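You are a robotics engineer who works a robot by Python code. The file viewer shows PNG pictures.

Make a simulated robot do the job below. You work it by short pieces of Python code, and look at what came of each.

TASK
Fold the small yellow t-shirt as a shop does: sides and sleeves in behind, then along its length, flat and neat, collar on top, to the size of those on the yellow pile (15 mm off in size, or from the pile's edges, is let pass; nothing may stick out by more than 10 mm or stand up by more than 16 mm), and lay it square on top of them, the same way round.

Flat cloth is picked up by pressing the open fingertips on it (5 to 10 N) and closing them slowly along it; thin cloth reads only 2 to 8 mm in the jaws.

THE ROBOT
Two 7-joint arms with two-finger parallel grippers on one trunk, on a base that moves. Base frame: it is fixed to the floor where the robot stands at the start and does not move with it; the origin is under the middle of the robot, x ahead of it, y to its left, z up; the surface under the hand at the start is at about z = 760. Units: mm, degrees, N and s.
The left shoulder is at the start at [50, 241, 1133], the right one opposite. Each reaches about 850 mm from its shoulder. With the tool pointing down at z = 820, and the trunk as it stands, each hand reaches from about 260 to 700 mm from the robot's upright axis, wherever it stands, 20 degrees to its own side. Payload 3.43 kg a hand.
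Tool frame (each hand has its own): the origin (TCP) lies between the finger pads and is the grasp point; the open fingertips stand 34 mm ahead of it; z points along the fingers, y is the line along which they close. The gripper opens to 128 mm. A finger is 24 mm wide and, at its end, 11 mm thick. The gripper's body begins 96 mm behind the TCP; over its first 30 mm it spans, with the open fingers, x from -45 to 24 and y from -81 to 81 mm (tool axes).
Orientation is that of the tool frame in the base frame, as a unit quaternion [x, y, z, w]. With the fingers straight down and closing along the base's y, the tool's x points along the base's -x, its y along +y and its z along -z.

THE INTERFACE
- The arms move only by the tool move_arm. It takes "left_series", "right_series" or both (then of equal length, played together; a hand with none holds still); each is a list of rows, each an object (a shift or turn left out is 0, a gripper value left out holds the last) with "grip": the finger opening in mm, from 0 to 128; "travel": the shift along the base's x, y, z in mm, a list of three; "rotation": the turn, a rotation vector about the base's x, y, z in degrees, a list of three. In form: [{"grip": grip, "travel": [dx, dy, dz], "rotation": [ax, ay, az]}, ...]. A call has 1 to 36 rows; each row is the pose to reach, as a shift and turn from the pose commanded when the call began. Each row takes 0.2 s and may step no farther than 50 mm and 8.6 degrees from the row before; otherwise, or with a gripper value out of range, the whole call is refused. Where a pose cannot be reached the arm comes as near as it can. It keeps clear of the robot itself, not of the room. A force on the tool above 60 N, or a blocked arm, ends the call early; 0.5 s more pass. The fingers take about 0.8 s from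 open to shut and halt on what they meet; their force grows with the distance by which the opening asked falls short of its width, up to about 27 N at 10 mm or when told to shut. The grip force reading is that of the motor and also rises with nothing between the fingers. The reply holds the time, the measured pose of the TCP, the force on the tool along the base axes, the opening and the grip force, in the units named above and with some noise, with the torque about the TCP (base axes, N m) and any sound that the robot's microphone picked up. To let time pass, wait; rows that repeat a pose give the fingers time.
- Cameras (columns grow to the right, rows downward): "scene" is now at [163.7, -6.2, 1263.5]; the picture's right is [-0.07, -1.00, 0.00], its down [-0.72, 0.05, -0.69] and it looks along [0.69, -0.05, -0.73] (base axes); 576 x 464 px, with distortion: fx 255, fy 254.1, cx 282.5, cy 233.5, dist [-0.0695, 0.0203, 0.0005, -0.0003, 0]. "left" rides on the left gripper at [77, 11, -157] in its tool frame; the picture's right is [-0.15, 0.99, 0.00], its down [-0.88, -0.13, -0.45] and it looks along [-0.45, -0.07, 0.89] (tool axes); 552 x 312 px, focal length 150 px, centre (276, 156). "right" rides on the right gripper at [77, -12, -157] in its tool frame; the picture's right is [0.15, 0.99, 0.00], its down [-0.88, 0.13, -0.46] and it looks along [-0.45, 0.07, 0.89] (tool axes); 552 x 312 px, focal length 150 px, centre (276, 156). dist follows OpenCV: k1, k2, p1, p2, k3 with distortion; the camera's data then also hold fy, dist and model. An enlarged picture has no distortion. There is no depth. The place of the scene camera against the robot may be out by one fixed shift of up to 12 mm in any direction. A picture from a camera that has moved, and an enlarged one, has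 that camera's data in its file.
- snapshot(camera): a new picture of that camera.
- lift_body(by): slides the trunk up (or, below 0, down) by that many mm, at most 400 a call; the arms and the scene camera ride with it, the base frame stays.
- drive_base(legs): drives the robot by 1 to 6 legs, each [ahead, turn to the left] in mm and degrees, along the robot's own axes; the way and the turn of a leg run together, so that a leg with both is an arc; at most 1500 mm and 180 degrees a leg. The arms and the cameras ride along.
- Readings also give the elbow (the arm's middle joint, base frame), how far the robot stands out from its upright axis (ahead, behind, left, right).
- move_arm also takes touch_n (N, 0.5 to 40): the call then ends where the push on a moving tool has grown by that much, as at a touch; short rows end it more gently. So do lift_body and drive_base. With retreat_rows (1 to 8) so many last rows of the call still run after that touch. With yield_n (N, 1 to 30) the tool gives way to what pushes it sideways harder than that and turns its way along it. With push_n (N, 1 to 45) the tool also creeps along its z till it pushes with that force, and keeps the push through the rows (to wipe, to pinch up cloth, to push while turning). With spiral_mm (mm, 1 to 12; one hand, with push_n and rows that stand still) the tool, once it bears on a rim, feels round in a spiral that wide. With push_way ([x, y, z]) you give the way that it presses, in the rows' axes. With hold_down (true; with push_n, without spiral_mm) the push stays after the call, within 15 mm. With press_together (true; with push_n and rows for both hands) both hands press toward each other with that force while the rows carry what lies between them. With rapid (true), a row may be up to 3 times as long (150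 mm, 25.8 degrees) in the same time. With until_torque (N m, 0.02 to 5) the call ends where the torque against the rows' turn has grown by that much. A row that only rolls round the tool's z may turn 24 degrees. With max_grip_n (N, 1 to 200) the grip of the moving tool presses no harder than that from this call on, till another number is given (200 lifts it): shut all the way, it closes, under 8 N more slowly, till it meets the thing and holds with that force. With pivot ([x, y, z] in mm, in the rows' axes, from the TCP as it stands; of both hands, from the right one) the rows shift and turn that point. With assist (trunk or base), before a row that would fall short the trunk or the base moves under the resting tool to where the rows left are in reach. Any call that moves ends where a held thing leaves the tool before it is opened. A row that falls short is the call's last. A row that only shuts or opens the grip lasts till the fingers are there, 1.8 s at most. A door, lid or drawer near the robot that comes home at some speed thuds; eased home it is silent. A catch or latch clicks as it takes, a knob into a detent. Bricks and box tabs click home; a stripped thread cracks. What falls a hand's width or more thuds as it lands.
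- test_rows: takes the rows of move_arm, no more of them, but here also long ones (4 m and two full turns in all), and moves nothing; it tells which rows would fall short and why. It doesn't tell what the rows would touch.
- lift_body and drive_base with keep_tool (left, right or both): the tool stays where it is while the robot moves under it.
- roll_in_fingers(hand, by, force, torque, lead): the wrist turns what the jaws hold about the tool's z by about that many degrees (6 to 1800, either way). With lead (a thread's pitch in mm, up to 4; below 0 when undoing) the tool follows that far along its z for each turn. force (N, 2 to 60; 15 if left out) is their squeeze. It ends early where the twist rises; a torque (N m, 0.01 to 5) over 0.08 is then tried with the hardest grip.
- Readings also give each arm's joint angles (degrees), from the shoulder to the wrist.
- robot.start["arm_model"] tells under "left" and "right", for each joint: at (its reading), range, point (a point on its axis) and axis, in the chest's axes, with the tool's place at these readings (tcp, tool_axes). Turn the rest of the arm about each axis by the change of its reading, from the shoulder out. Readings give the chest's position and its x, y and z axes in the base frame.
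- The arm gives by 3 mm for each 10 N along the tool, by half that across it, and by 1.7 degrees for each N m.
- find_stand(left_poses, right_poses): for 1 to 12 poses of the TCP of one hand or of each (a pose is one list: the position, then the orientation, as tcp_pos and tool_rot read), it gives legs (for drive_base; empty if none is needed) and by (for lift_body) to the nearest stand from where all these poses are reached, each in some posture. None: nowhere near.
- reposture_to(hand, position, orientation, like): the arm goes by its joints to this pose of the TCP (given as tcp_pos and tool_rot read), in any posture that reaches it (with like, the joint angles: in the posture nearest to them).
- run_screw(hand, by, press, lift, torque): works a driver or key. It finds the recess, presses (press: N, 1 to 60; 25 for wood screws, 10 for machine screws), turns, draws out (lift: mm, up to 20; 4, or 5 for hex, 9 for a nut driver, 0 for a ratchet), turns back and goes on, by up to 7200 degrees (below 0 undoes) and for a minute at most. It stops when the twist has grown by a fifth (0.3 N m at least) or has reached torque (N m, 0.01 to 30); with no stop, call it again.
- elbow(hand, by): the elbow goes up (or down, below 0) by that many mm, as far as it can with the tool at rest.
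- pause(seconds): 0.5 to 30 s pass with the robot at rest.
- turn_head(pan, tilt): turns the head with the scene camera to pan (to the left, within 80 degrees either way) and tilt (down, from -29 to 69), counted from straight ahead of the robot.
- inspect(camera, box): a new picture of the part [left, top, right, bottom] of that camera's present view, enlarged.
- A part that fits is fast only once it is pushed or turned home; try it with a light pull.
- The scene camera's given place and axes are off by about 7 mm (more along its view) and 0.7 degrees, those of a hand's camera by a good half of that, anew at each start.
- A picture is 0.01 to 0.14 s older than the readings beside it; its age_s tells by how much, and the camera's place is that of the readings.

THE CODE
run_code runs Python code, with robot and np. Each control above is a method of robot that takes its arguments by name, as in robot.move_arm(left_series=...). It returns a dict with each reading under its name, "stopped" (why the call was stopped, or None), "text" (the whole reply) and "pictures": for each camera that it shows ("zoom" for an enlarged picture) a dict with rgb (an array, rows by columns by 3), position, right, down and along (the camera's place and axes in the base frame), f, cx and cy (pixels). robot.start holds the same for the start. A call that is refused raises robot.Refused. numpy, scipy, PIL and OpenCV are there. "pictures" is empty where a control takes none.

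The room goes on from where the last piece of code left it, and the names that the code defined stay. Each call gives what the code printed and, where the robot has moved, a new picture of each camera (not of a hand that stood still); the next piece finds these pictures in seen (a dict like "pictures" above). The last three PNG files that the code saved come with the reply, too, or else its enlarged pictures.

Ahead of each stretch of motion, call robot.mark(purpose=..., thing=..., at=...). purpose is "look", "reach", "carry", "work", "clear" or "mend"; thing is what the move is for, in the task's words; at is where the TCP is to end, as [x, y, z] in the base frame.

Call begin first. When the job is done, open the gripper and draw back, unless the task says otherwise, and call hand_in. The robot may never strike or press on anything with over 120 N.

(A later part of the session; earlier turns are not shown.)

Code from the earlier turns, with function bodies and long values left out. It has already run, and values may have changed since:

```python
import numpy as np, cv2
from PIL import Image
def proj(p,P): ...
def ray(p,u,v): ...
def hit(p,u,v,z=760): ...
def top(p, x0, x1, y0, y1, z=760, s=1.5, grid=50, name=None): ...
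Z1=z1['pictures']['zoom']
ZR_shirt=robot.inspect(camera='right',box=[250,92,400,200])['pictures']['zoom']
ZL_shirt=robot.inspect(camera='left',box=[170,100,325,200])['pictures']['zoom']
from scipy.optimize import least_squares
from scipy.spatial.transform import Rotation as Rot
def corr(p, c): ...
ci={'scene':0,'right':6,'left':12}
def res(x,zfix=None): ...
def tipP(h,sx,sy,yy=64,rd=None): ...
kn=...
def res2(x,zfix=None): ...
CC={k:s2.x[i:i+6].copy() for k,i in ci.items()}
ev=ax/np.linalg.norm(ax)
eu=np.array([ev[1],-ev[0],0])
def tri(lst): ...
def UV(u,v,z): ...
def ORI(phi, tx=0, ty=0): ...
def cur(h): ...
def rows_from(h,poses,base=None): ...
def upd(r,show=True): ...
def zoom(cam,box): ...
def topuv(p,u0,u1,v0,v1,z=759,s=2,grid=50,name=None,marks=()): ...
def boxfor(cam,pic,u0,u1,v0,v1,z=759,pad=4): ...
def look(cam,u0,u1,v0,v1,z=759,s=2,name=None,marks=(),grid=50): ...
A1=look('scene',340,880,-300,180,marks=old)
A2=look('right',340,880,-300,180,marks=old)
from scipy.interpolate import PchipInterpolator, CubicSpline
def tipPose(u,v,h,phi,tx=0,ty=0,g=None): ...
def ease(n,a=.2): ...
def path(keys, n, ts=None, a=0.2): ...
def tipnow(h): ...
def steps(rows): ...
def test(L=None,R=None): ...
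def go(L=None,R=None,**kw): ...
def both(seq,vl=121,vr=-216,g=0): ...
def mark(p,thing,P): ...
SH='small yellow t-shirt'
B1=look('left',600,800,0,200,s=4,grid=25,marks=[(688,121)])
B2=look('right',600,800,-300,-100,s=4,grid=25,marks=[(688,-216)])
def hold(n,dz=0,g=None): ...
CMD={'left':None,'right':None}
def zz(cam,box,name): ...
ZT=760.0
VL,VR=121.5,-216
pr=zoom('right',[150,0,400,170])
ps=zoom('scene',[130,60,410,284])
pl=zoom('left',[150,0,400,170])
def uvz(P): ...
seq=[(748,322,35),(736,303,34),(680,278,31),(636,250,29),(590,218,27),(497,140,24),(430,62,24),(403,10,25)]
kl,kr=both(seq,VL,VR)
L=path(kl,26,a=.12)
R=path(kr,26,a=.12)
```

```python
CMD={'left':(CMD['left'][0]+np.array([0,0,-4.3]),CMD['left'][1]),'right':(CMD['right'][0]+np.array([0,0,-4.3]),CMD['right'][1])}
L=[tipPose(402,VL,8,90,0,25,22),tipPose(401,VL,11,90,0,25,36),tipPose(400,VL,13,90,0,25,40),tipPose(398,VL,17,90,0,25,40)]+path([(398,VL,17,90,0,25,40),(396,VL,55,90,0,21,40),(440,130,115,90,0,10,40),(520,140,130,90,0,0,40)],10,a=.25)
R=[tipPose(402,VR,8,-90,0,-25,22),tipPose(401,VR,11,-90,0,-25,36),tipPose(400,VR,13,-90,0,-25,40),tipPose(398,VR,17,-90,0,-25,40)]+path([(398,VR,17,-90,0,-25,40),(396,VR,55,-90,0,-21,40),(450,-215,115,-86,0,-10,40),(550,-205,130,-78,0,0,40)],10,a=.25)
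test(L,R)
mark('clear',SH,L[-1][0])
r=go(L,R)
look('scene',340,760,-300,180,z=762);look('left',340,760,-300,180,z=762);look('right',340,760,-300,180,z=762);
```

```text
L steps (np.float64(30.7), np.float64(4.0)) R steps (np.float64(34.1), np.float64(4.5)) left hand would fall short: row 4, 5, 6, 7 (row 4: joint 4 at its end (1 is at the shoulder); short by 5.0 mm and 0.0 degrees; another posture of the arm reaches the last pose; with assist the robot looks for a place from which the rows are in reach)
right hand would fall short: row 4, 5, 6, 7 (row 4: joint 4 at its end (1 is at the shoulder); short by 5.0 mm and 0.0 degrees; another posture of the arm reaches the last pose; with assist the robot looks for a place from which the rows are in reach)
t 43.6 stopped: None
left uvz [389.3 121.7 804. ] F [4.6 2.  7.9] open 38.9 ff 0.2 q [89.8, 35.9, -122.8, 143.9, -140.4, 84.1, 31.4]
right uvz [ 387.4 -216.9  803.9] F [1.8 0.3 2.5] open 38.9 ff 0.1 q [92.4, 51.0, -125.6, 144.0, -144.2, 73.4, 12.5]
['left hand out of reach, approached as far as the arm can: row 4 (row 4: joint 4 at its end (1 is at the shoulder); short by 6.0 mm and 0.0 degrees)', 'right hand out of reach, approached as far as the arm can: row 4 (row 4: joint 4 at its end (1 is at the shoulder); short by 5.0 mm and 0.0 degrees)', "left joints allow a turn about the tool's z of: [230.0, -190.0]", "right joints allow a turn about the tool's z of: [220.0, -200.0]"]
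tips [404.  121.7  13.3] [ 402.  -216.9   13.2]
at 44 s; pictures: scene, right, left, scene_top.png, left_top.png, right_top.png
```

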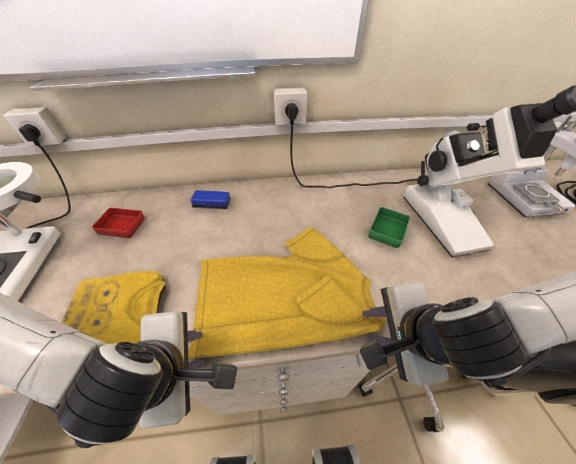

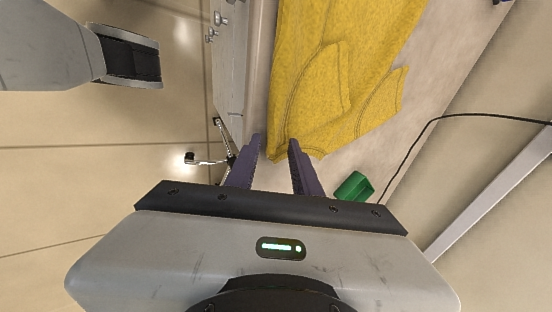

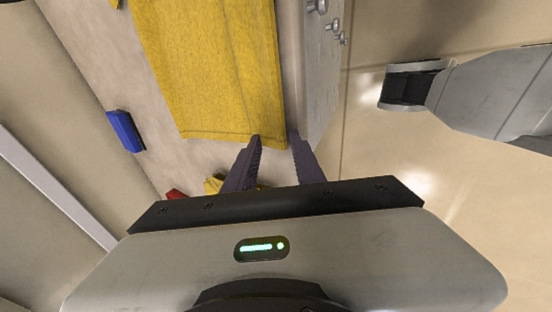

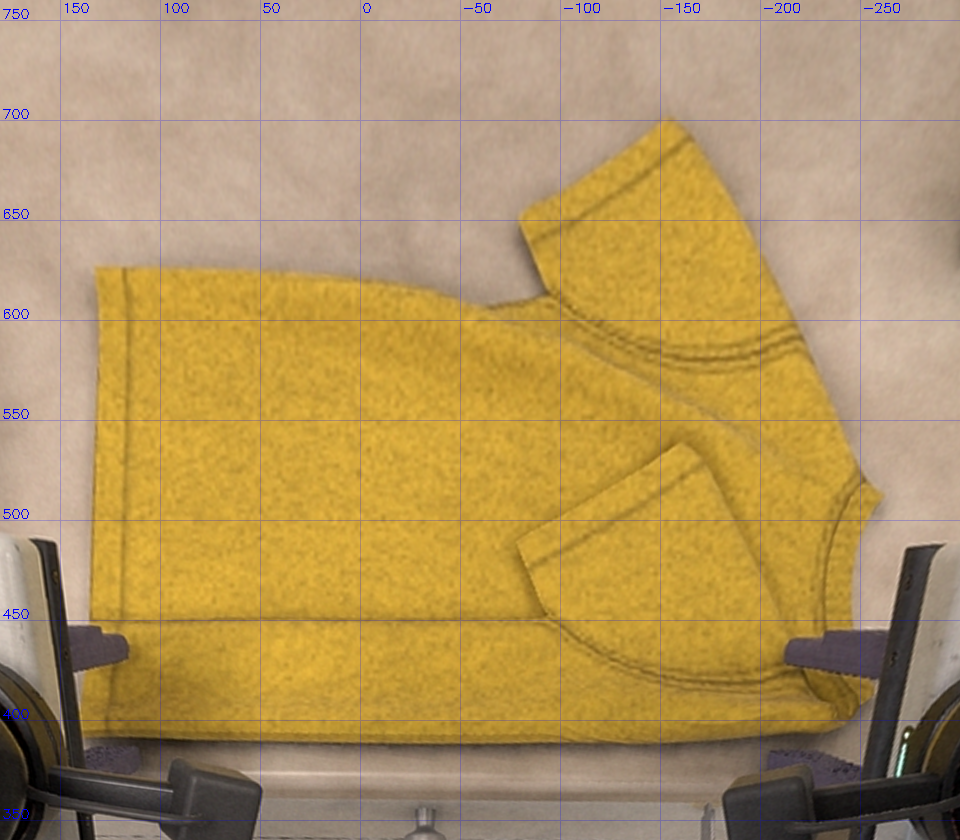

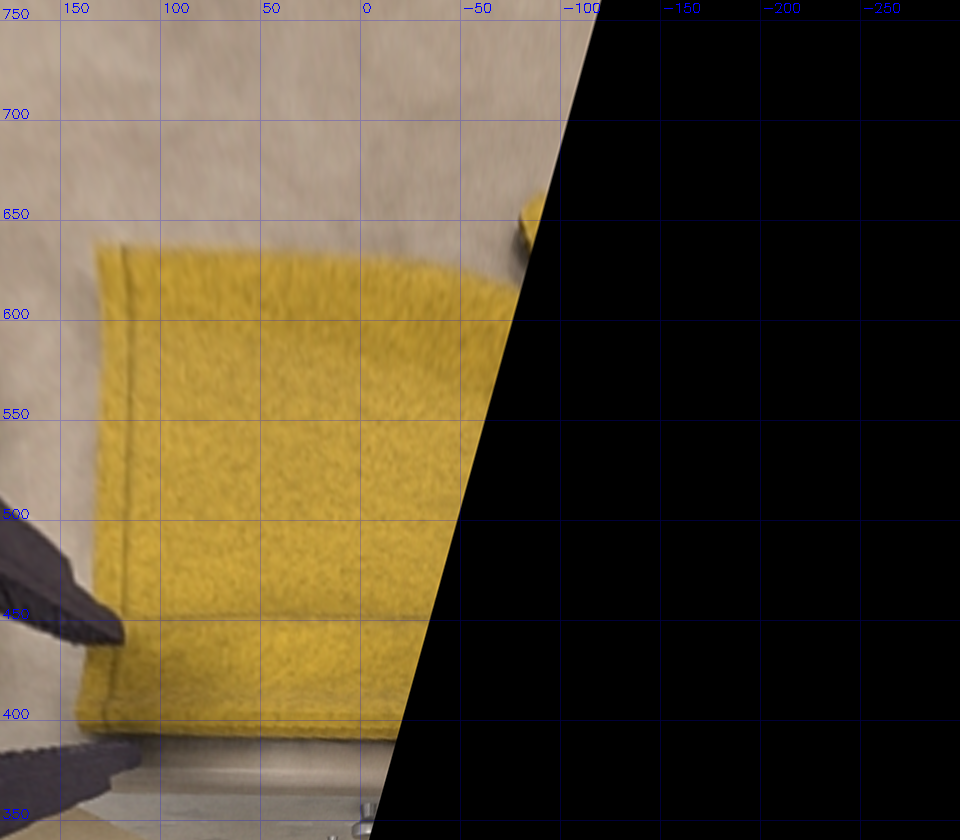

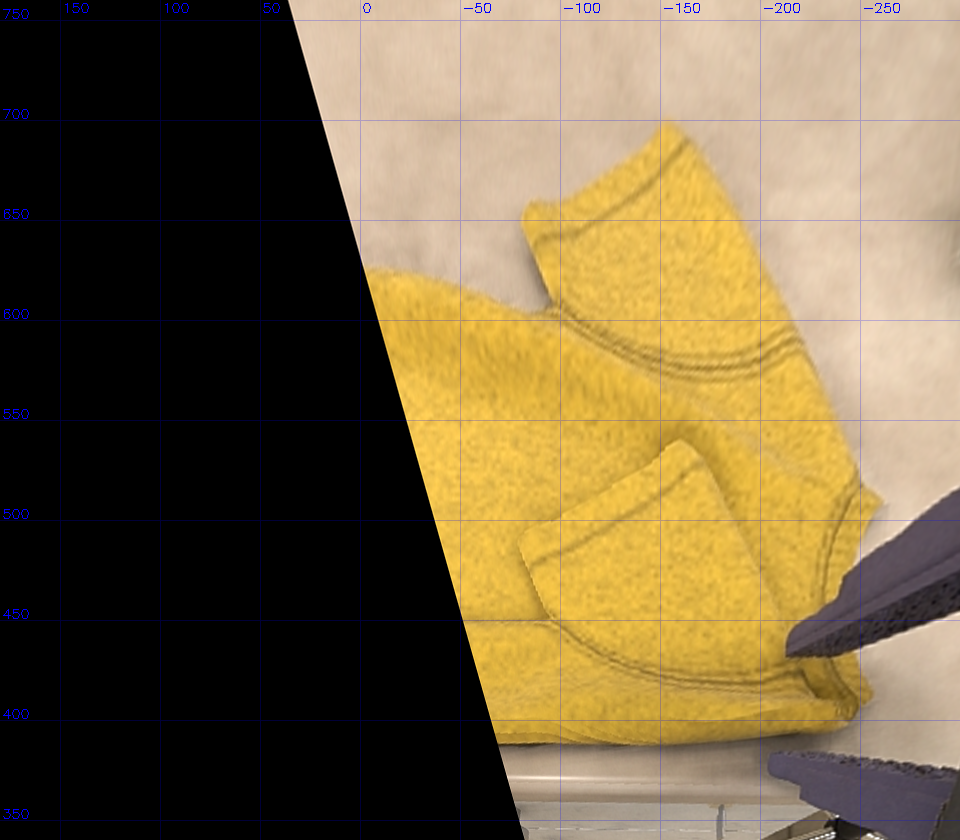

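```python
def safe(L=None,R=None):
    kw={}
    if L: kw['left_series']=rows_from('left',L,CMD['left'])
    if R: kw['right_series']=rows_from('right',R,CMD['right'])
    t=robot.test_rows(**kw)['text']; st=[steps(v) for v in kw.values()]
    ok='every row is in reach' in t
    print(st,t[:700] if not ok else 'ok')
    return ok
CMD={'left':None,'right':None}
l0=tipnow('left'); r0=tipnow('right')
L=path([(*l0,90,0,25,40),(403,122,45,90,0,16,40),(440,128,105,90,0,5,40),(530,135,130,90,0,0,40)],12,a=.25)
R=path([(*r0,-90,0,-25,40),(402,-217,45,-90,0,-16,40),(445,-215,105,-86,0,-5,40),(560,-200,130,-78,0,0,40)],12,a=.25)
if safe(L,R):
    mark('reach',SH,L[-1][0])
    r=go(L,R)
    Cs=look('scene',340,760,-300,180,z=762);Cl=look('left',340,760,-300,180,z=762);Cr=look('right',340,760,-300,180,z=762)
```

```text
[(np.float64(25.6), np.float64(4.6)), (np.float64(29.2), np.float64(4.9))] ok
t 46.4 stopped: None
left uvz [526.8 134.  923. ] F [-0.3 -0.5  1.6] open 40.0 ff 0.1 q [104.4, 39.0, -104.1, 101.6, -79.3, 83.6, -25.9]
right uvz [ 559.4 -199.5  923.9] F [-2.5 -0.5 -0.3] open 39.6 ff 0.1 q [105.7, 30.5, -108.2, 86.5, -75.5, 81.6, -53.1]
["left joints allow a turn about the tool's z of: [140.0, -200.0]", "right joints allow a turn about the tool's z of: [240.0, -120.0]"]
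tips [526.3 134.1 129. ] [ 559.  -199.7  129.9]
at 46 s; pictures: scene, right, left, scene_top.png, left_top.png, right_top.png
```

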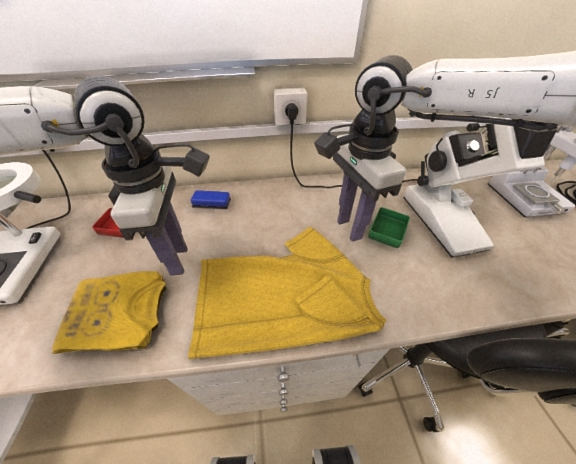

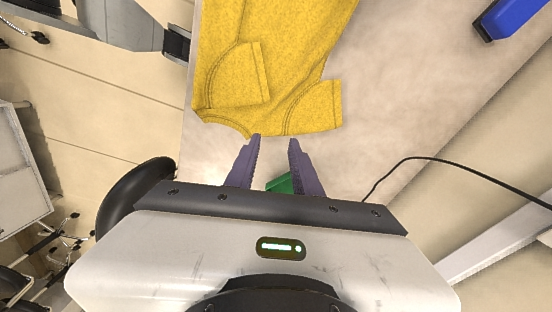

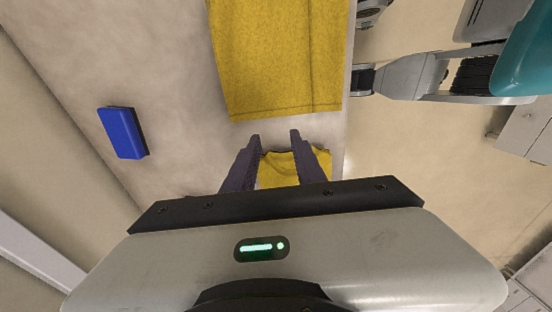

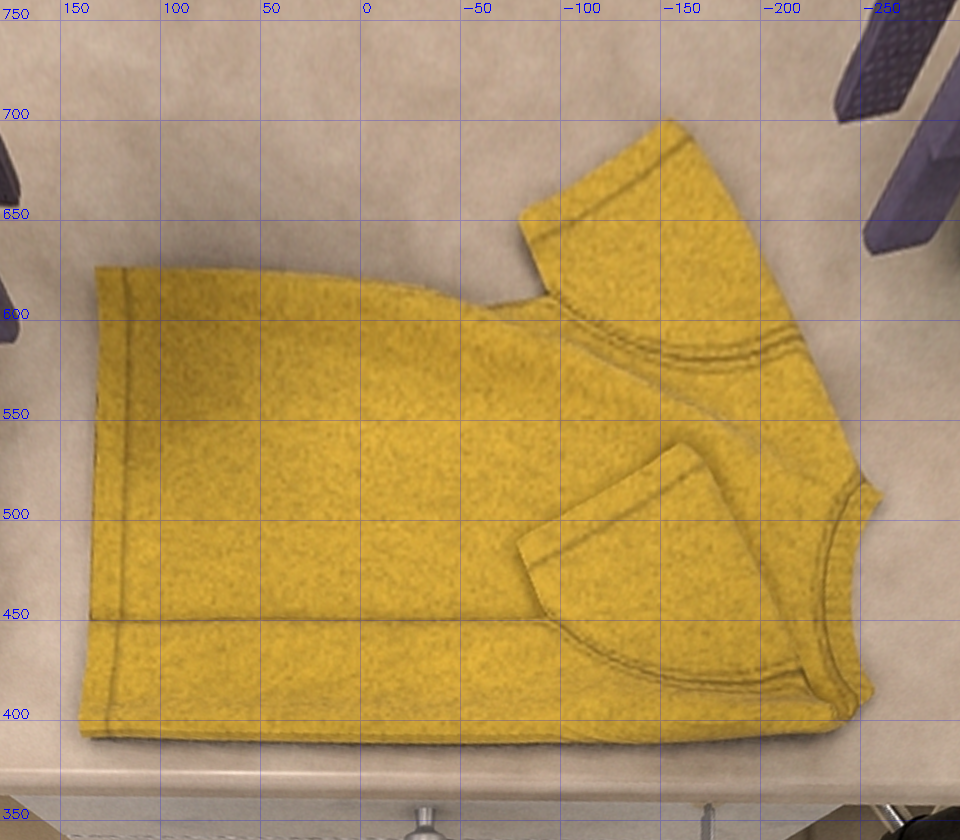

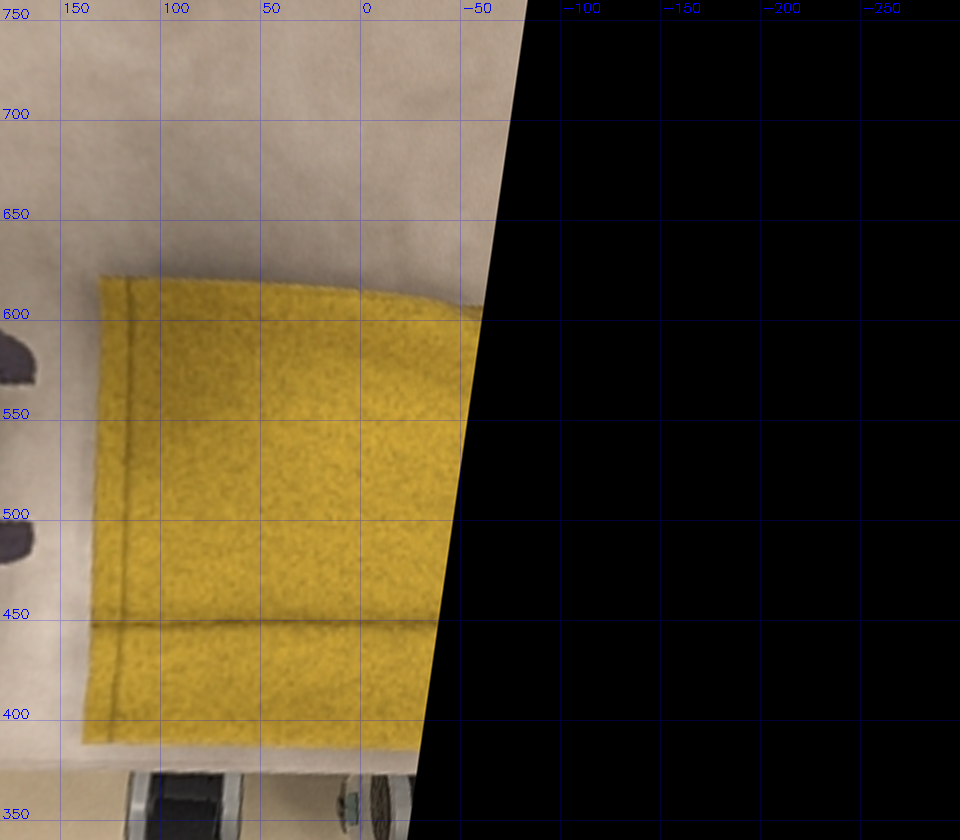

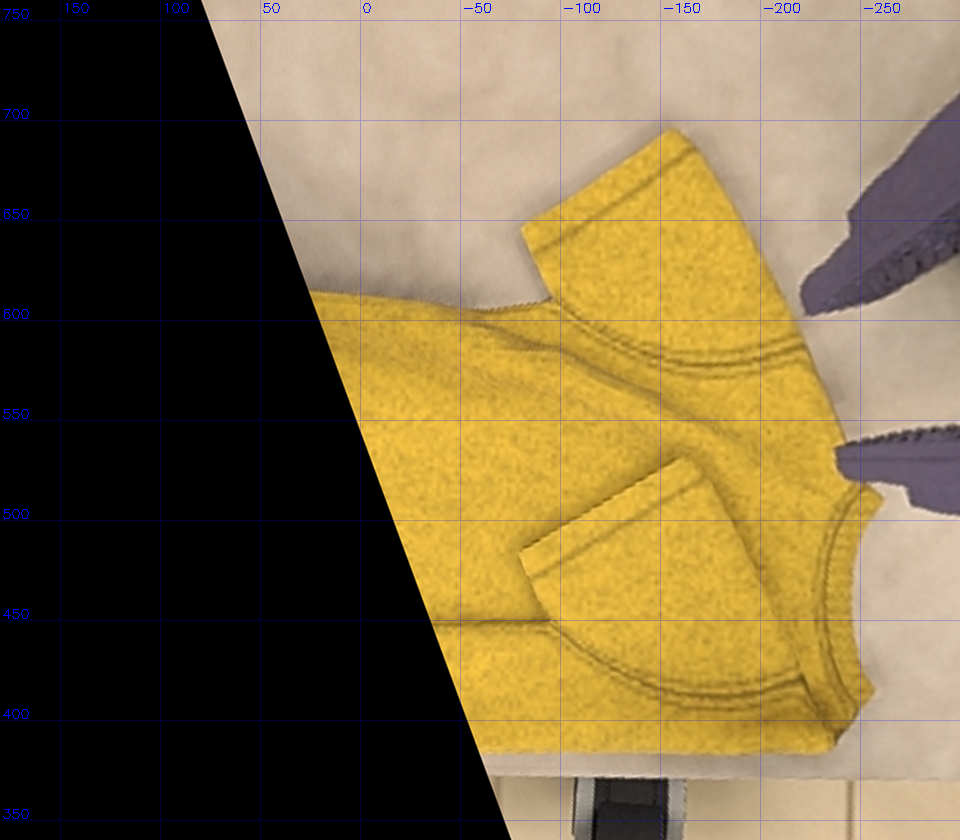

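```python
def rect(p,u0,u1,v0,v1,z,s):
    H=int((u1-u0)*s); W=int((v1-v0)*s)
    U=u1-(np.arange(H)+.5)/s; V=v1-(np.arange(W)+.5)/s
    UU,VV=np.meshgrid(U,V,indexing='ij')
    P=UU[...,None]*eu+VV[...,None]*ev+np.array([0,0,z])
    uv,zz_=proj(p,P); uv[zz_<=0]=-10
    h,w=p['rgb'].shape[:2]
    im=cv2.remap(np.ascontiguousarray(p['rgb']).astype(np.float32),uv[...,0].astype(np.float32),uv[...,1].astype(np.float32),cv2.INTER_LINEAR)
    ok=(uv[...,0]>1)&(uv[...,0]<w-2)&(uv[...,1]>1)&(uv[...,1]<h-2)
    return im,ok
def yel(im): return (im[...,0]>70)&(im[...,2]<0.55*im[...,0])&(im[...,1]>0.55*im[...,0])
def hp(im,s):
    g=np.log(im[...,:2].sum(-1)+10); return cv2.GaussianBlur(g,(0,0),0.7*s)-cv2.GaussianBlur(g,(0,0),4*s)
# matches on the flat shirt (before it was touched)
views=[('scene',corr(Z1,CC['scene'])),('right',corr(ZR_shirt,CC['right'])),('left',corr(ZL_shirt,CC['left'])),('scene',A1),('right',A2),('left',B1),('right',B2)]
s_=2; reg=(360,850,-270,150); ZC=762.5
RI=[rect(p,*reg,ZC,s_) for _,p in views]; HP=[hp(i,s_) for i,_ in RI]; MK=[yel(i)&o for i,o in RI]
M=[]
for a in range(len(views)):
  for b in range(a+1,len(views)):
    for r_ in range(50,HP[0].shape[0]-50,50):
      for c_ in range(50,HP[0].shape[1]-50,50):
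        if MK[a][r_-34:r_+34,c_-34:c_+34].mean()<.999 or MK[b][r_-44:r_+44,c_-44:c_+44].mean()<.999: continue
        cc=cv2.matchTemplate(HP[b][r_-44:r_+44,c_-44:c_+44],HP[a][r_-28:r_+28,c_-28:c_+28],cv2.TM_CCOEFF_NORMED)
        i,j=np.unravel_index(cc.argmax(),cc.shape)
        if cc.max()<.55 or i in(0,32) or j in(0,32): continue
        di=.5*(cc[i-1,j]-cc[i+1,j])/(cc[i-1,j]-2*cc[i,j]+cc[i+1,j]); dj=.5*(cc[i,j-1]-cc[i,j+1])/(cc[i,j-1]-2*cc[i,j]+cc[i,j+1])
        Pa=UV(reg[1]-r_/s_,reg[3]-c_/s_,ZC); Pb=UV(reg[1]-(r_+i+di-16)/s_,reg[3]-(c_+j+dj-16)/s_,ZC)
        M.append((a,b,proj(views[a][1],Pa)[0],proj(views[b][1],Pb)[0]))
from collections import Counter
print(Counter((m[0],m[1]) for m in M))
def hitv(p,uv,z):
    d=np.outer((uv[:,0]-p['cx'])/p['f'],p['right'])+np.outer((uv[:,1]-p['cy'])/p['f'],p['down'])+p['along']
    return p['position']+d*((z-p['position'][2])/d[:,2])[:,None]
G={}
for m in M: G.setdefault(m[:2],[]).append(np.r_[m[2],m[3]])
G={k:np.array(v) for k,v in G.items()}
def res3(x):
    V=[corr(p,x[ci[c]:ci[c]+6]) for c,p in views]; r=[]
    for (a,b),m in G.items():
        dd=(hitv(V[a],m[:,:2],ZC)-hitv(V[b],m[:,2:],ZC))[:,:2]
        r+=list(dd.ravel()/0.7/np.sqrt(max(1,len(m)/8)))
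    for cam,p,F,uv in kn:
        r+=list((proj(corr(corr(p,CC[cam]),x[ci[cam]:ci[cam]+6]),F(x[-2],x[-1]))[0]-uv)/2.0)
    t=x[:18]+np.r_[CC['scene'],CC['right'],CC['left']]
    r+=list(t[0:3]/7)+list(t[3:6]/.5)+list(t[6:9]/2.5)+list(t[9:12]/.3)+list(t[12:15]/2.5)+list(t[15:18]/.3)+[(x[-2]-11.5)/1,(x[-1]-34)/.7]
    return np.array(r)
x00=np.r_[np.zeros(18),11.5,34]
s3=least_squares(res3,x00,loss='soft_l1'); print(.5*(res3(x00)**2).sum(),s3.cost); print(s3.x[:18].reshape(3,6).round(2),s3.x[-2:])
V=[corr(p,s3.x[ci[c]:ci[c]+6]) for c,p in views]
for (a,b),m in G.items(): print(a,b,np.median(hitv(V[a],m[:,:2],ZC)-hitv(V[b],m[:,2:],ZC),0).round(1)[:2],end=' | ')
```

```text
Counter({(0, 3): 108, (0, 4): 92, (3, 4): 89, (1, 4): 66, (0, 1): 63, (1, 3): 63, (2, 3): 62, (0, 2): 52, (2, 4): 35, (1, 2): 27, (3, 5): 24, (0, 6): 17, (2, 5): 17, (0, 5): 16, (4, 6): 15, (3, 6): 14, (1, 6): 7, (4, 5): 6, (1, 5): 5})
584.8651883383682 80.89361047347208
[[-1.44 -1.7   0.7  -0.12  0.18 -0.09]
 [ 1.78  1.52 -2.11  0.05 -0.13 -0.07]
 [ 1.89 -0.98 -1.95 -0.14 -0.33 -0.11]] [11.24353018 33.79176742]
0 1 [ 0.3 -0.3] | 0 2 [0.4 0. ] | 0 3 [0.7 0.3] | 0 4 [0.7 0.6] | 0 5 [ 0.1 -0.1] | 0 6 [0.4 0.4] | 1 2 [0.5 0.1] | 1 3 [0.6 0.6] | 1 4 [0.5 0.8] | 1 5 [-0.   0.2] | 1 6 [0.2 0.7] | 2 3 [0.3 0.2] | 2 4 [-0.   0.6] | 2 5 [0.1 0.1] | 3 4 [-0.2  0.2] | 3 5 [-0.4 -0.3] | 3 6 [-0.3 -0.2] | 4 5 [-0.3 -0.7] | 4 6 [-0.3 -0.3] |
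at 46 s; pictures: none, as the robot has not moved
```

```python
CC={k:CC[k]+s3.x[i:i+6] for k,i in ci.items()}
def zoomuv(cam,u0,u1,v0,v1,z=765):
    pic=robot.snapshot(camera=cam)['pictures'][cam]
    return zoom(cam,boxfor(cam,pic,u0,u1,v0,v1,z))
def sweep(ps,reg,zs,s=1.5,win=7):
    best=[]
    for z in zs:
        I=[rect(p,*reg,z,s) for p in ps]; Hh=[hp(i,s) for i,_ in I]; Mk=[(yel(i)&o).astype(np.float32) for i,o in I]
        bl=lambda a: cv2.GaussianBlur(a,(0,0),win*s*.6)
        num=0;den=0
        for a in range(len(ps)):
            for b in range(a+1,len(ps)):
                m=cv2.erode(Mk[a]*Mk[b],np.ones((3,3)))
                n=bl(Hh[a]*Hh[b]*m)/np.sqrt(bl(Hh[a]**2*m)*bl(Hh[b]**2*m)+1e-14)
                w=(bl(m)>.45)*m
                num=num+n*w; den=den+w
        best.append(np.where(den>0,num/np.maximum(den,1),-1))
    B=np.array(best); k=B.argmax(0); return np.array(zs)[k],B.max(0)
def showh(Hm,Q,reg,s,z0,z1,name,thr=.35,step=20,k=2):
    col=cv2.applyColorMap((np.clip((Hm-z0)/(z1-z0),0,1)*255).astype(np.uint8),cv2.COLORMAP_TURBO)[...,::-1].copy(); col[Q<thr]=255
    col=cv2.resize(col,None,fx=k,fy=k,interpolation=cv2.INTER_NEAREST); ss=s*k
    for u in range(int(np.ceil(reg[0]/step))*step,int(reg[1]),step):
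        for v in range(int(np.ceil(reg[2]/step))*step,int(reg[3]),step):
            i=min(Hm.shape[0]-1,int((reg[1]-u)*s)); j=min(Hm.shape[1]-1,int((reg[3]-v)*s))
            if Q[i,j]>thr: cv2.putText(col,'%d'%round(Hm[i,j]-760),(int(j*k)-6,int(i*k)+4),0,.42,(255,255,255) if (Hm[i,j]-z0)/(z1-z0)<.2 else (0,0,0),1)
    for u in range(int(np.ceil(reg[0]/50))*50,int(reg[1]),50): cv2.putText(col,str(u),(0,int((reg[1]-u)*ss)+4),0,.45,(200,0,0),1)
    for v in range(int(np.ceil(reg[2]/50))*50,int(reg[3]),50): cv2.putText(col,str(v),(int((reg[3]-v)*ss)-12,12),0,.45,(200,0,0),1)
    Image.fromarray(col).save(name)
def hmap(cams,reg,zs,name='h.png',s=1.5,k=2,step=20,pz=765):
    ps=[zoomuv(c,*reg,pz) for c in cams]
    Hm,Q=sweep(ps,reg,zs,s); showh(Hm,Q,reg,s,zs[0],zs[-1],name,k=k,step=step); return ps,Hm,Q
reg=(370,720,-280,160)
ps,Hm,Q=hmap(['scene','left','right'],reg,np.arange(758,795,1.0),s=1.25)
topuv(ps[0],*reg,z=764,s=2.5,name='scene_top.png');
```

```text
at 46 s; pictures: h.png, scene_top.png
```

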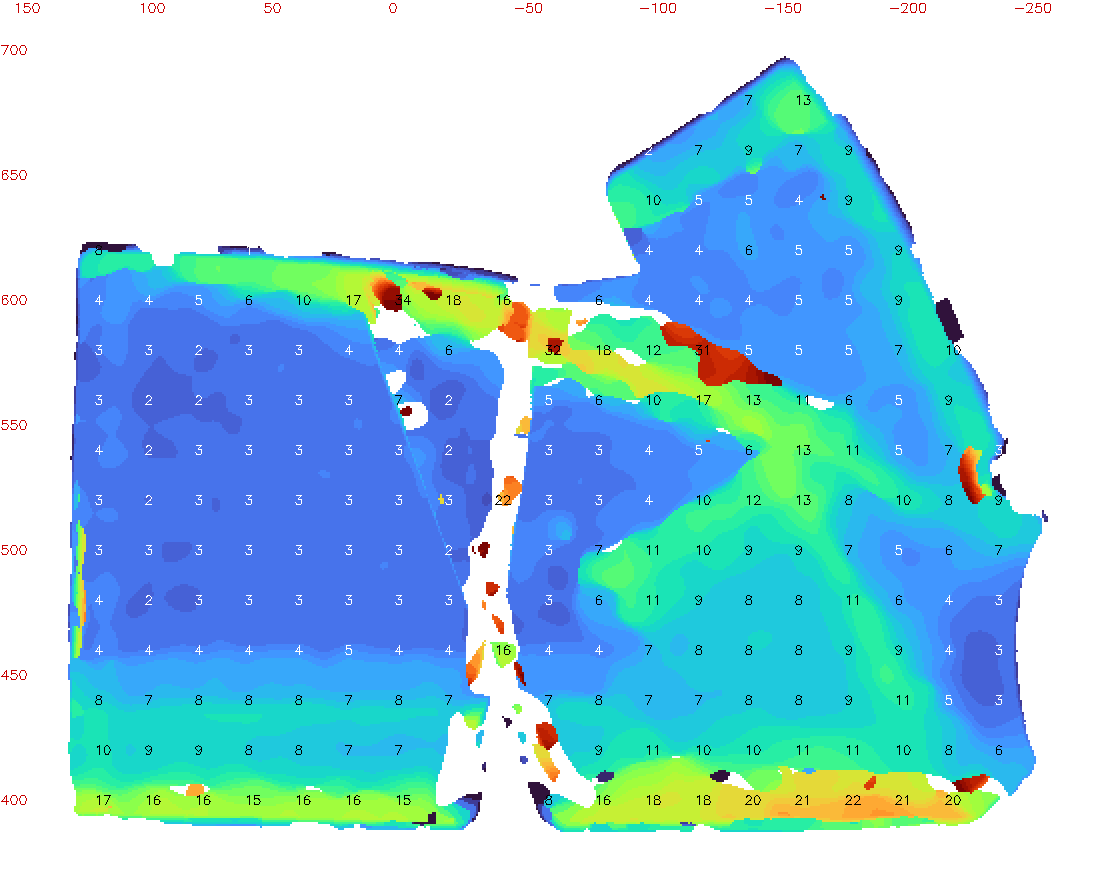

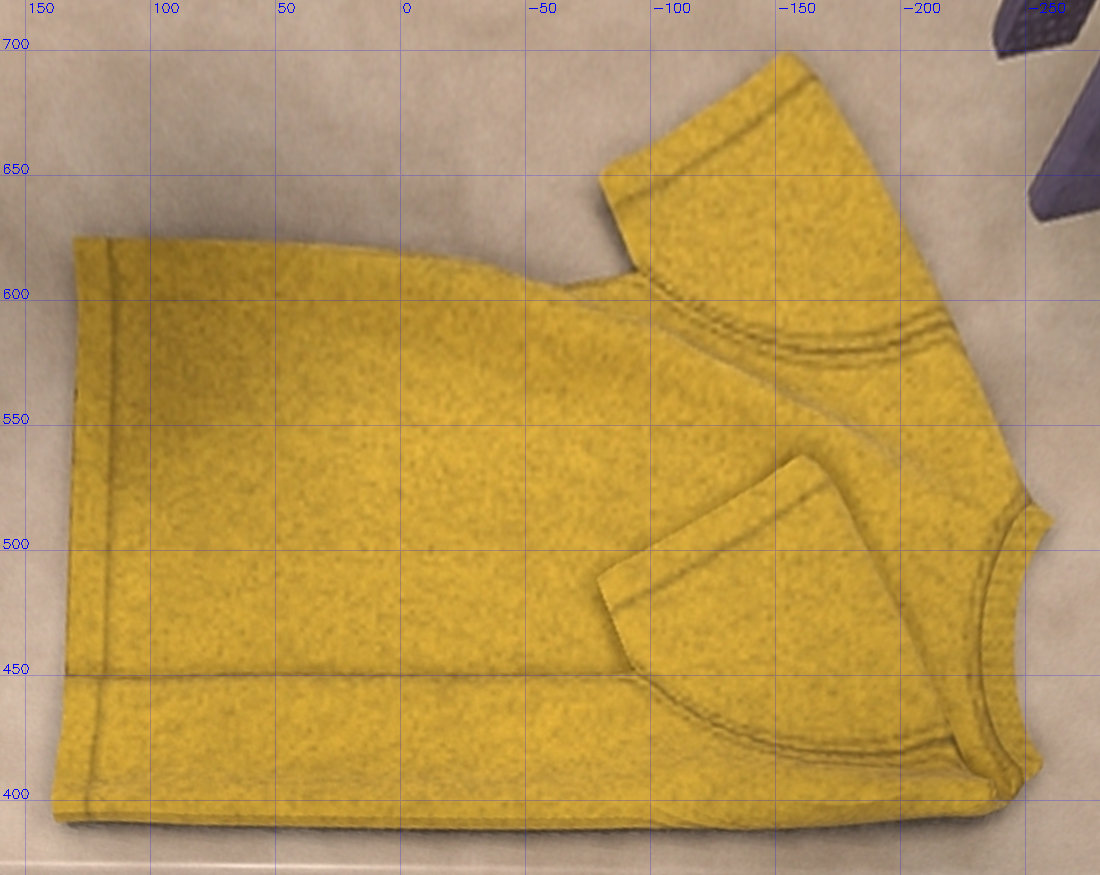

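```python
l0=tipnow('left'); r0=tipnow('right')
CMD={'left':None,'right':None}
L=path([(*l0,90,0,0,40),(585,117,60,90,0,0,34),(596,114,7,90,0,0,34)],10,a=.25)
R=path([(*r0,-78,0,0,40),(640,-138,60,-61,0,0,36),(653,-131,7,-58,0,0,36)],10,a=.25)
if safe(L,R):
    mark('reach',SH,R[-1][0])
    r=go(L,R)
    rows=[{'travel':[0,0,-2]},{'travel':[0,0,-4]}]+hold(5,-4)
    r=upd(robot.move_arm(left_series=rows,right_series=rows,push_n=8)); CMD={'left':None,'right':None}
    print(tipnow('left'),tipnow('right'))
    look('left',540,660,50,170,z=763,s=5,grid=25);look('right',590,730,-200,-60,z=763,s=5,grid=25)
```

```text
[(np.float64(19.9), np.float64(0.9)), (np.float64(25.6), np.float64(3.8))] ok
t 48.9 stopped: None
left uvz [596.4 115.  800.4] F [-0.2  0.   1.4] open 35.1 ff 0.0 q [90.6, 27.4, -109.0, 79.6, -85.9, 71.9, -35.0]
right uvz [ 652.5 -131.   800.8] F [-3.1  0.3  1.8] open 36.6 ff 0.1 q [86.9, 5.1, -107.7, 44.5, -79.3, 75.5, -87.0]
["left joints allow a turn about the tool's z of: [130.0, -210.0]", "right joints allow a turn about the tool's z of: [260.0, -80.0]"]
tips [596.4 115.    6.4] [ 652.5 -131.2    6.8]
t 50.4 stopped: None
left uvz [596.5 114.6 796.6] F [1.3 1.1 6.8] open 34.0 ff 0.0 q [90.1, 27.1, -109.0, 79.0, -86.1, 71.6, -35.2]
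right uvz [ 652.6 -130.9  796.6] F [-4.4  0.5  9.9] open 36.3 ff 0.0 q [86.3, 4.9, -107.7, 44.1, -79.6, 74.9, -87.5]
[596.40949925 114.60847409   2.60006799] [ 652.6805203  -131.07334222    2.60034024]
at 50 s; pictures: scene, right, left, left_top.png, right_top.png
```

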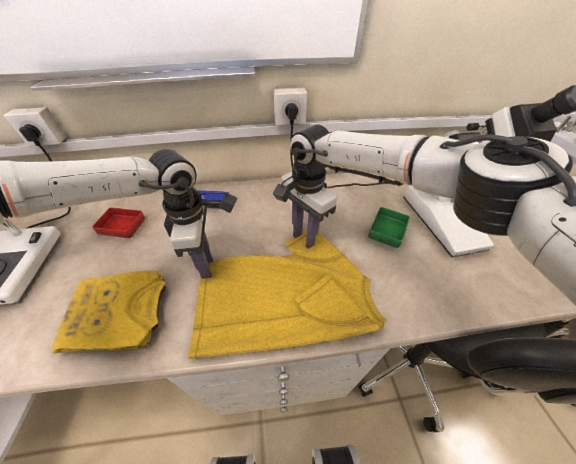

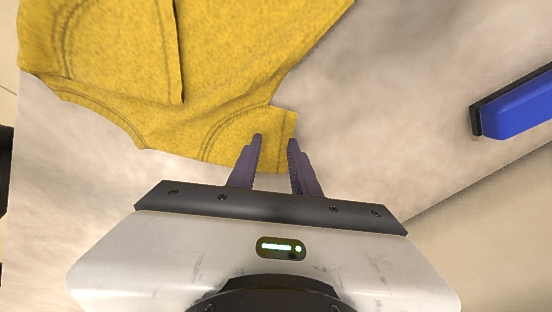

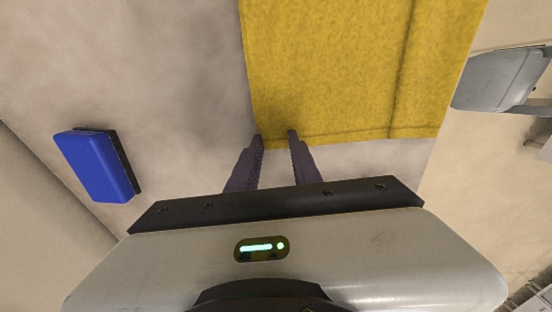

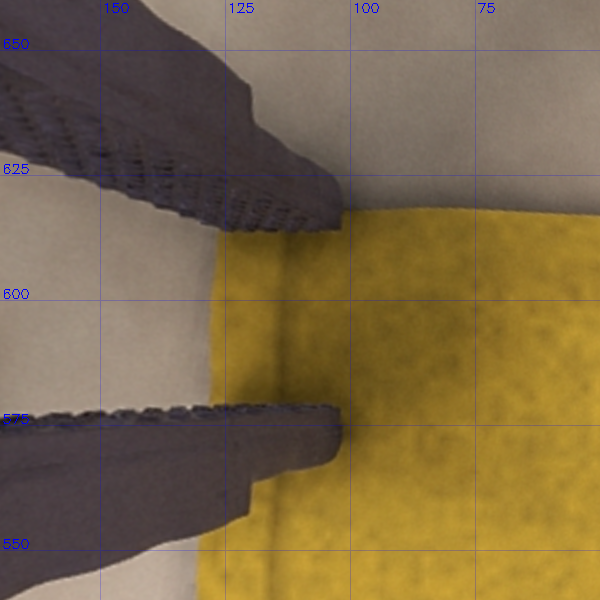

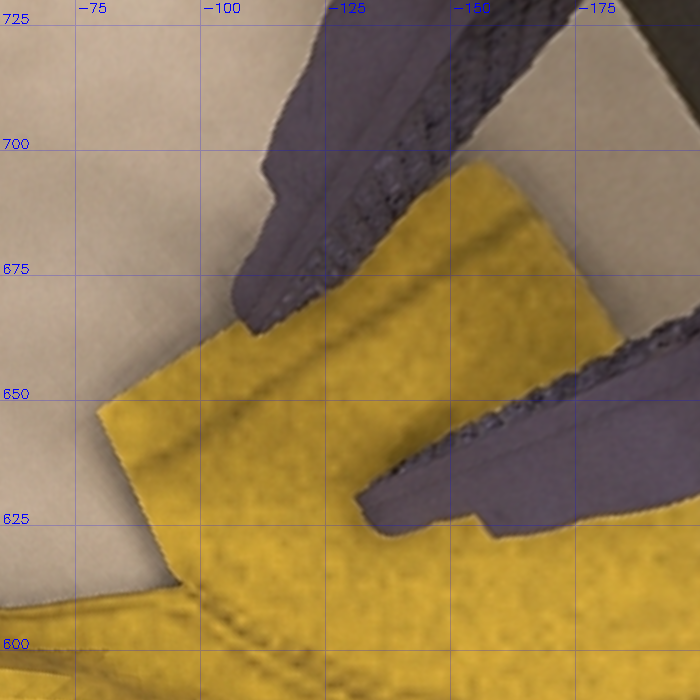

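```python
gs=[31,27,23,19,15,11,6,0,0,0,0,0]
rl=[{'travel':[float(t) for t in -eu*min(14,1.8*(i+1))-eu*0.02*i],'grip':g} for i,g in enumerate(gs)]
rr=[{'travel':[float(t) for t in eu*0.15*(i+1)],'grip':g} for i,g in enumerate(gs)]
mark('work',SH,cur('right')[0])
r=upd(robot.move_arm(left_series=rl,right_series=rr,push_n=8)); CMD={'left':None,'right':None}
print(tipnow('left'),tipnow('right'))
zz('left',[200,80,350,170],'zl.png'); zz('right',[200,80,350,170],'zr.png'); look('scene',360,720,-280,160,z=763,s=2.4);
```

```text
t 53.0 stopped: None
left uvz [583.2 113.7 796.7] F [3.3 0.9 8.6] open 3.3 ff 27.3 q [90.6, 28.6, -109.4, 83.3, -87.5, 71.0, -31.7]
right uvz [ 654.1 -130.6  796.7] F [-5.3  0.7  7.9] open 7.8 ff 3.1 q [86.2, 4.7, -107.5, 43.5, -79.5, 74.8, -87.8]
[583.43981347 113.7347088    2.70067948] [ 654.28453317 -130.58316159    2.70054351]
at 53 s; pictures: scene, right, left, zl.png, zr.png, scene_top.png
```

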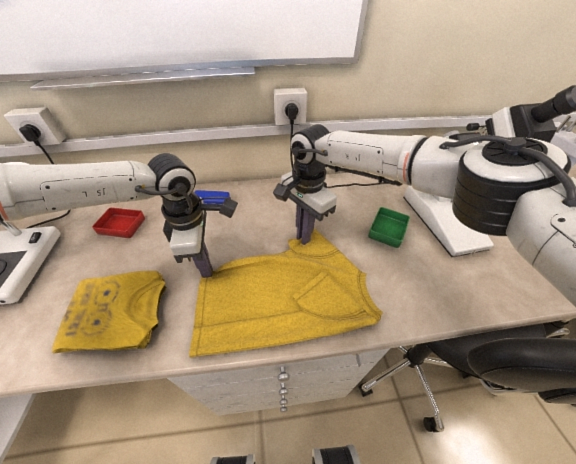

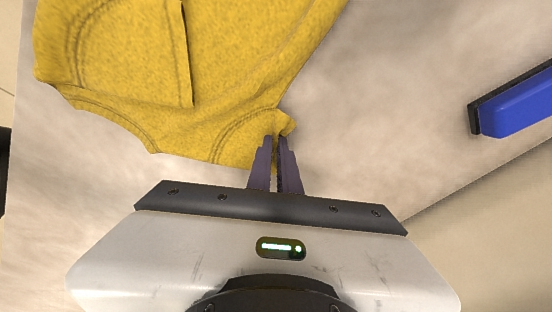

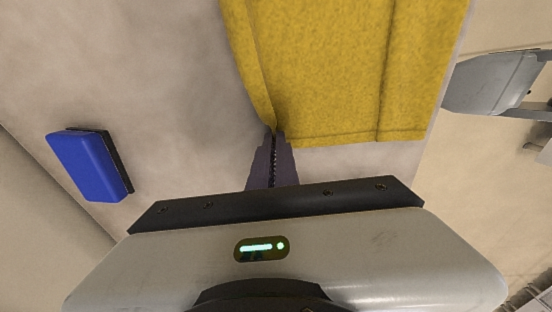

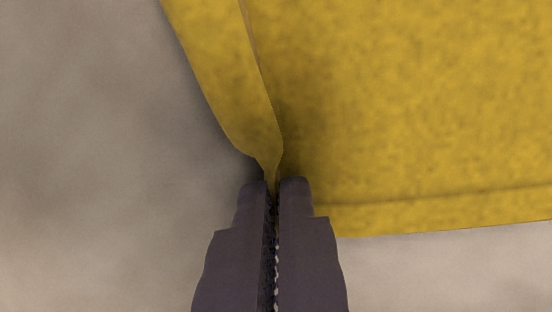

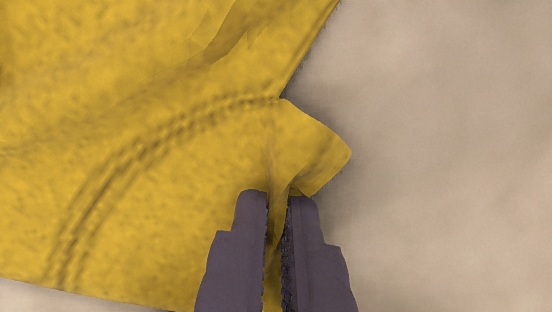

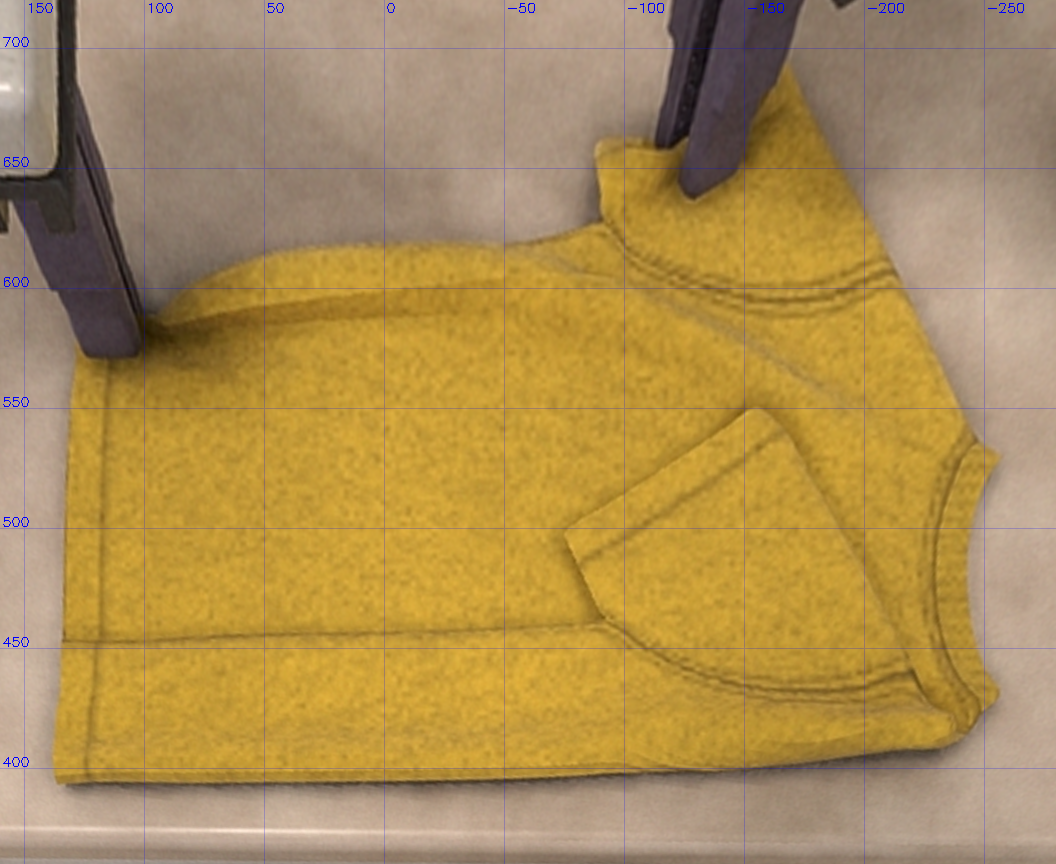

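```python
r=upd(robot.pause(seconds=0.5))
ps,Hm,Q=hmap(['scene','left','right'],(370,720,-280,160),np.arange(758,795,1.0),s=1.25)
```

```text
t 53.5 stopped: None
left uvz [583.2 113.7 796.8] F [3.2 1.  8.6] open 3.3 ff 26.9 q [90.6, 28.6, -109.4, 83.3, -87.5, 71.0, -31.7]
right uvz [ 654.1 -130.6  796.7] F [-5.3  0.6  8.2] open 7.8 ff 3.1 q [86.2, 4.7, -107.5, 43.4, -79.5, 74.9, -87.8]
at 54 s; pictures: scene, h.png
```

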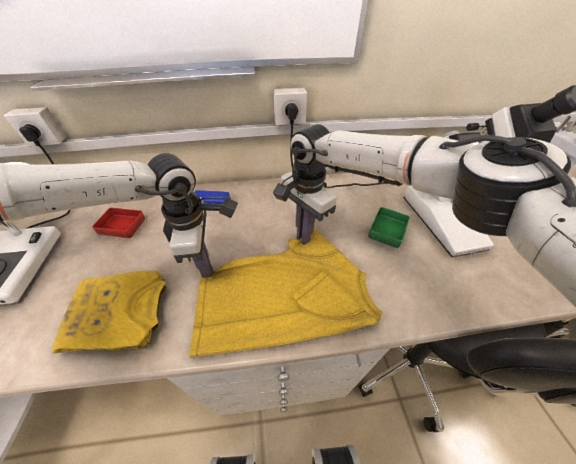

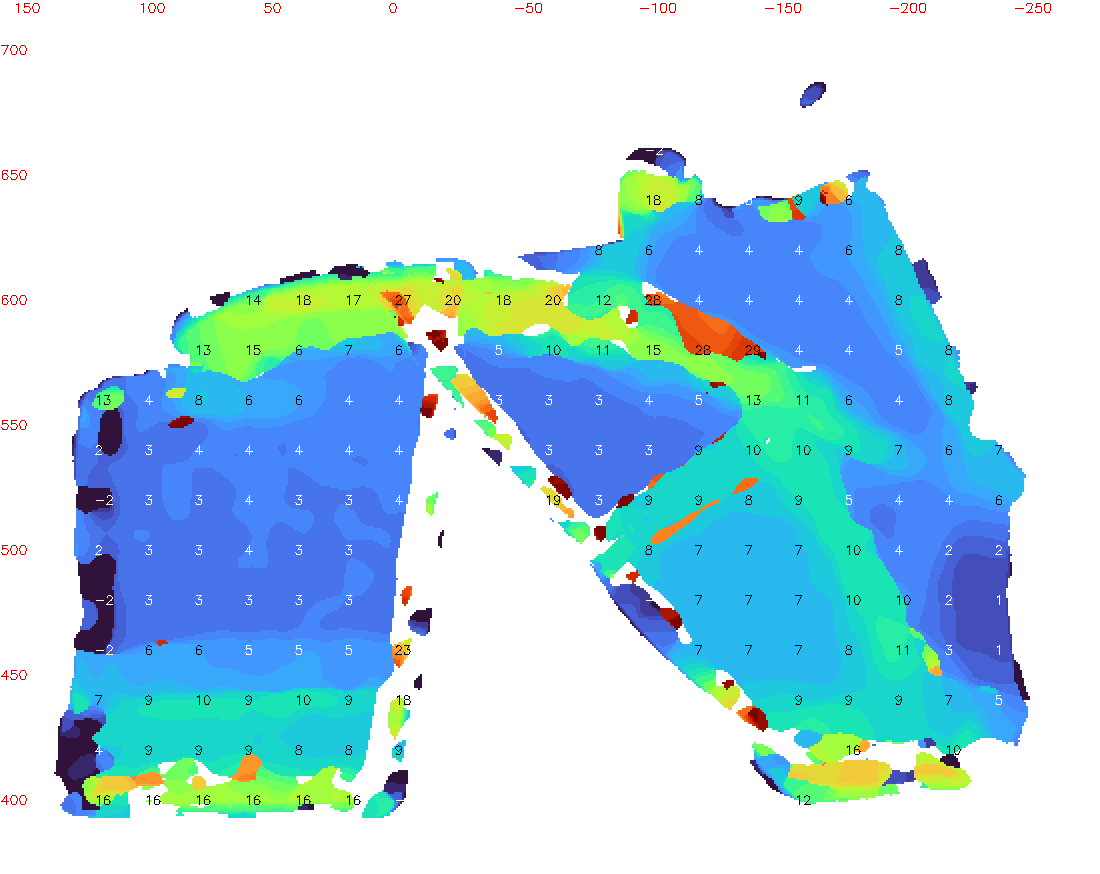

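```python
zz('right',[130,0,360,150],'zr.png'); zz('scene',[240,225,380,325],'zs.png'); zz('left',[200,0,400,150],'zl.png');
```

```text
at 54 s; pictures: zr.png, zs.png, zl.png
```

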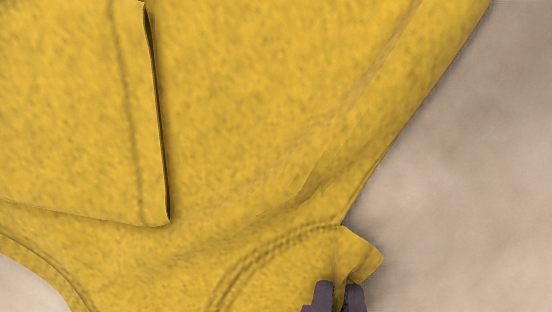

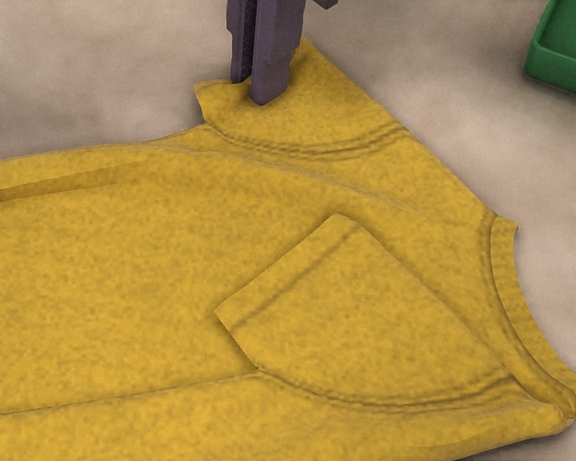

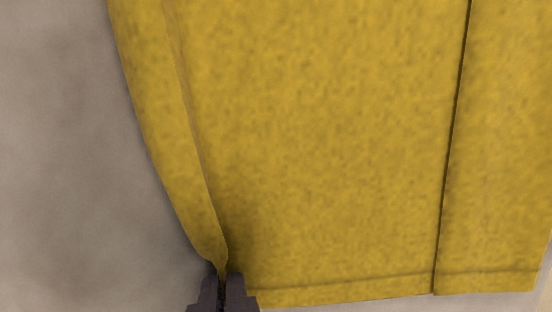

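```python
def WO(phi,a=0,b=0): return Rot.from_rotvec(-ev*np.radians(a))*Rot.from_rotvec(eu*np.radians(b))*ORI(phi)
def wPose(u,v,h,phi,a=0,b=0,g=None):
    R=WO(phi,a,b); return (UV(u,v,ZT+h)-R.apply([0,0,34.]),R,g)
def wpath(keys,n,ts=None,a=.2,cubic=False):
    K=np.array(keys,float)
    if ts is None:
        d=np.linalg.norm(np.diff(K[:,:3],axis=0),axis=1)+1e-3; ts=np.r_[0,np.cumsum(d)]
    ts=np.array(ts,float); ts=ts/ts[-1]
    f=PchipInterpolator(ts,K)
    return [wPose(*f(s)) for s in ease(n,a)]
def pressed_base():
    # commanded pose lies deeper than the measured one after a press
    for h in('left','right'):
        P,R=cur(h); CMD[h]=(P-np.array([0,0,4.0]),R)
pressed_base()
l0=tipnow('left'); r0=tipnow('right')
ts=[0,1,2,3,4,5]
L=wpath([(*l0,90,0,0,0),(581,114,36,90,6,-2,0),(568,114,56,90,16,-4,0),(552,114,56,90,27,-5,0),(538,113,40,90,37,-5,0),(530,112,20,90,42,-5,0)],22,ts,a=.15)
R=wpath([(*r0,-58,0,0,0),(647,-132,62,-64,5,0,0),(606,-133,114,-80,13,0,0),(553,-135,114,-96,22,2,0),(506,-136,74,-108,31,4,0),(485,-137,27,-114,35,5,0)],22,ts,a=.15)
if safe(L,R):
    mark('work',SH,R[-1][0])
    r=go(L,R)
    zz('left',[150,0,400,170],'zl.png'); zz('right',[150,0,400,190],'zr.png'); look('scene',360,720,-280,160,z=766,s=2.4)
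```

```text
[(np.float64(8.9), np.float64(3.0)), (np.float64(21.3), np.float64(5.3))] ok
t 58.4 stopped: None
left uvz [506.2 115.9 805.6] F [0.3 0.6 4.1] open 3.3 ff 27.0 q [85.1, 42.8, -120.2, 132.0, -160.3, 75.0, 21.5]
right uvz [ 465.9 -140.5  814.7] F [1.4 0.1 0.4] open 3.7 ff 22.2 q [92.0, 36.3, -120.6, 132.5, -147.0, 70.0, 42.0]
["left joints allow a turn about the tool's z of: [220.0, -170.0]", "right joints allow a turn about the tool's z of: [180.0, -240.0]"]
tips [528.8 112.9  20.3] [ 485.  -137.4   26.8]
at 59 s; pictures: scene, right, left, zl.png, zr.png, scene_top.png
```

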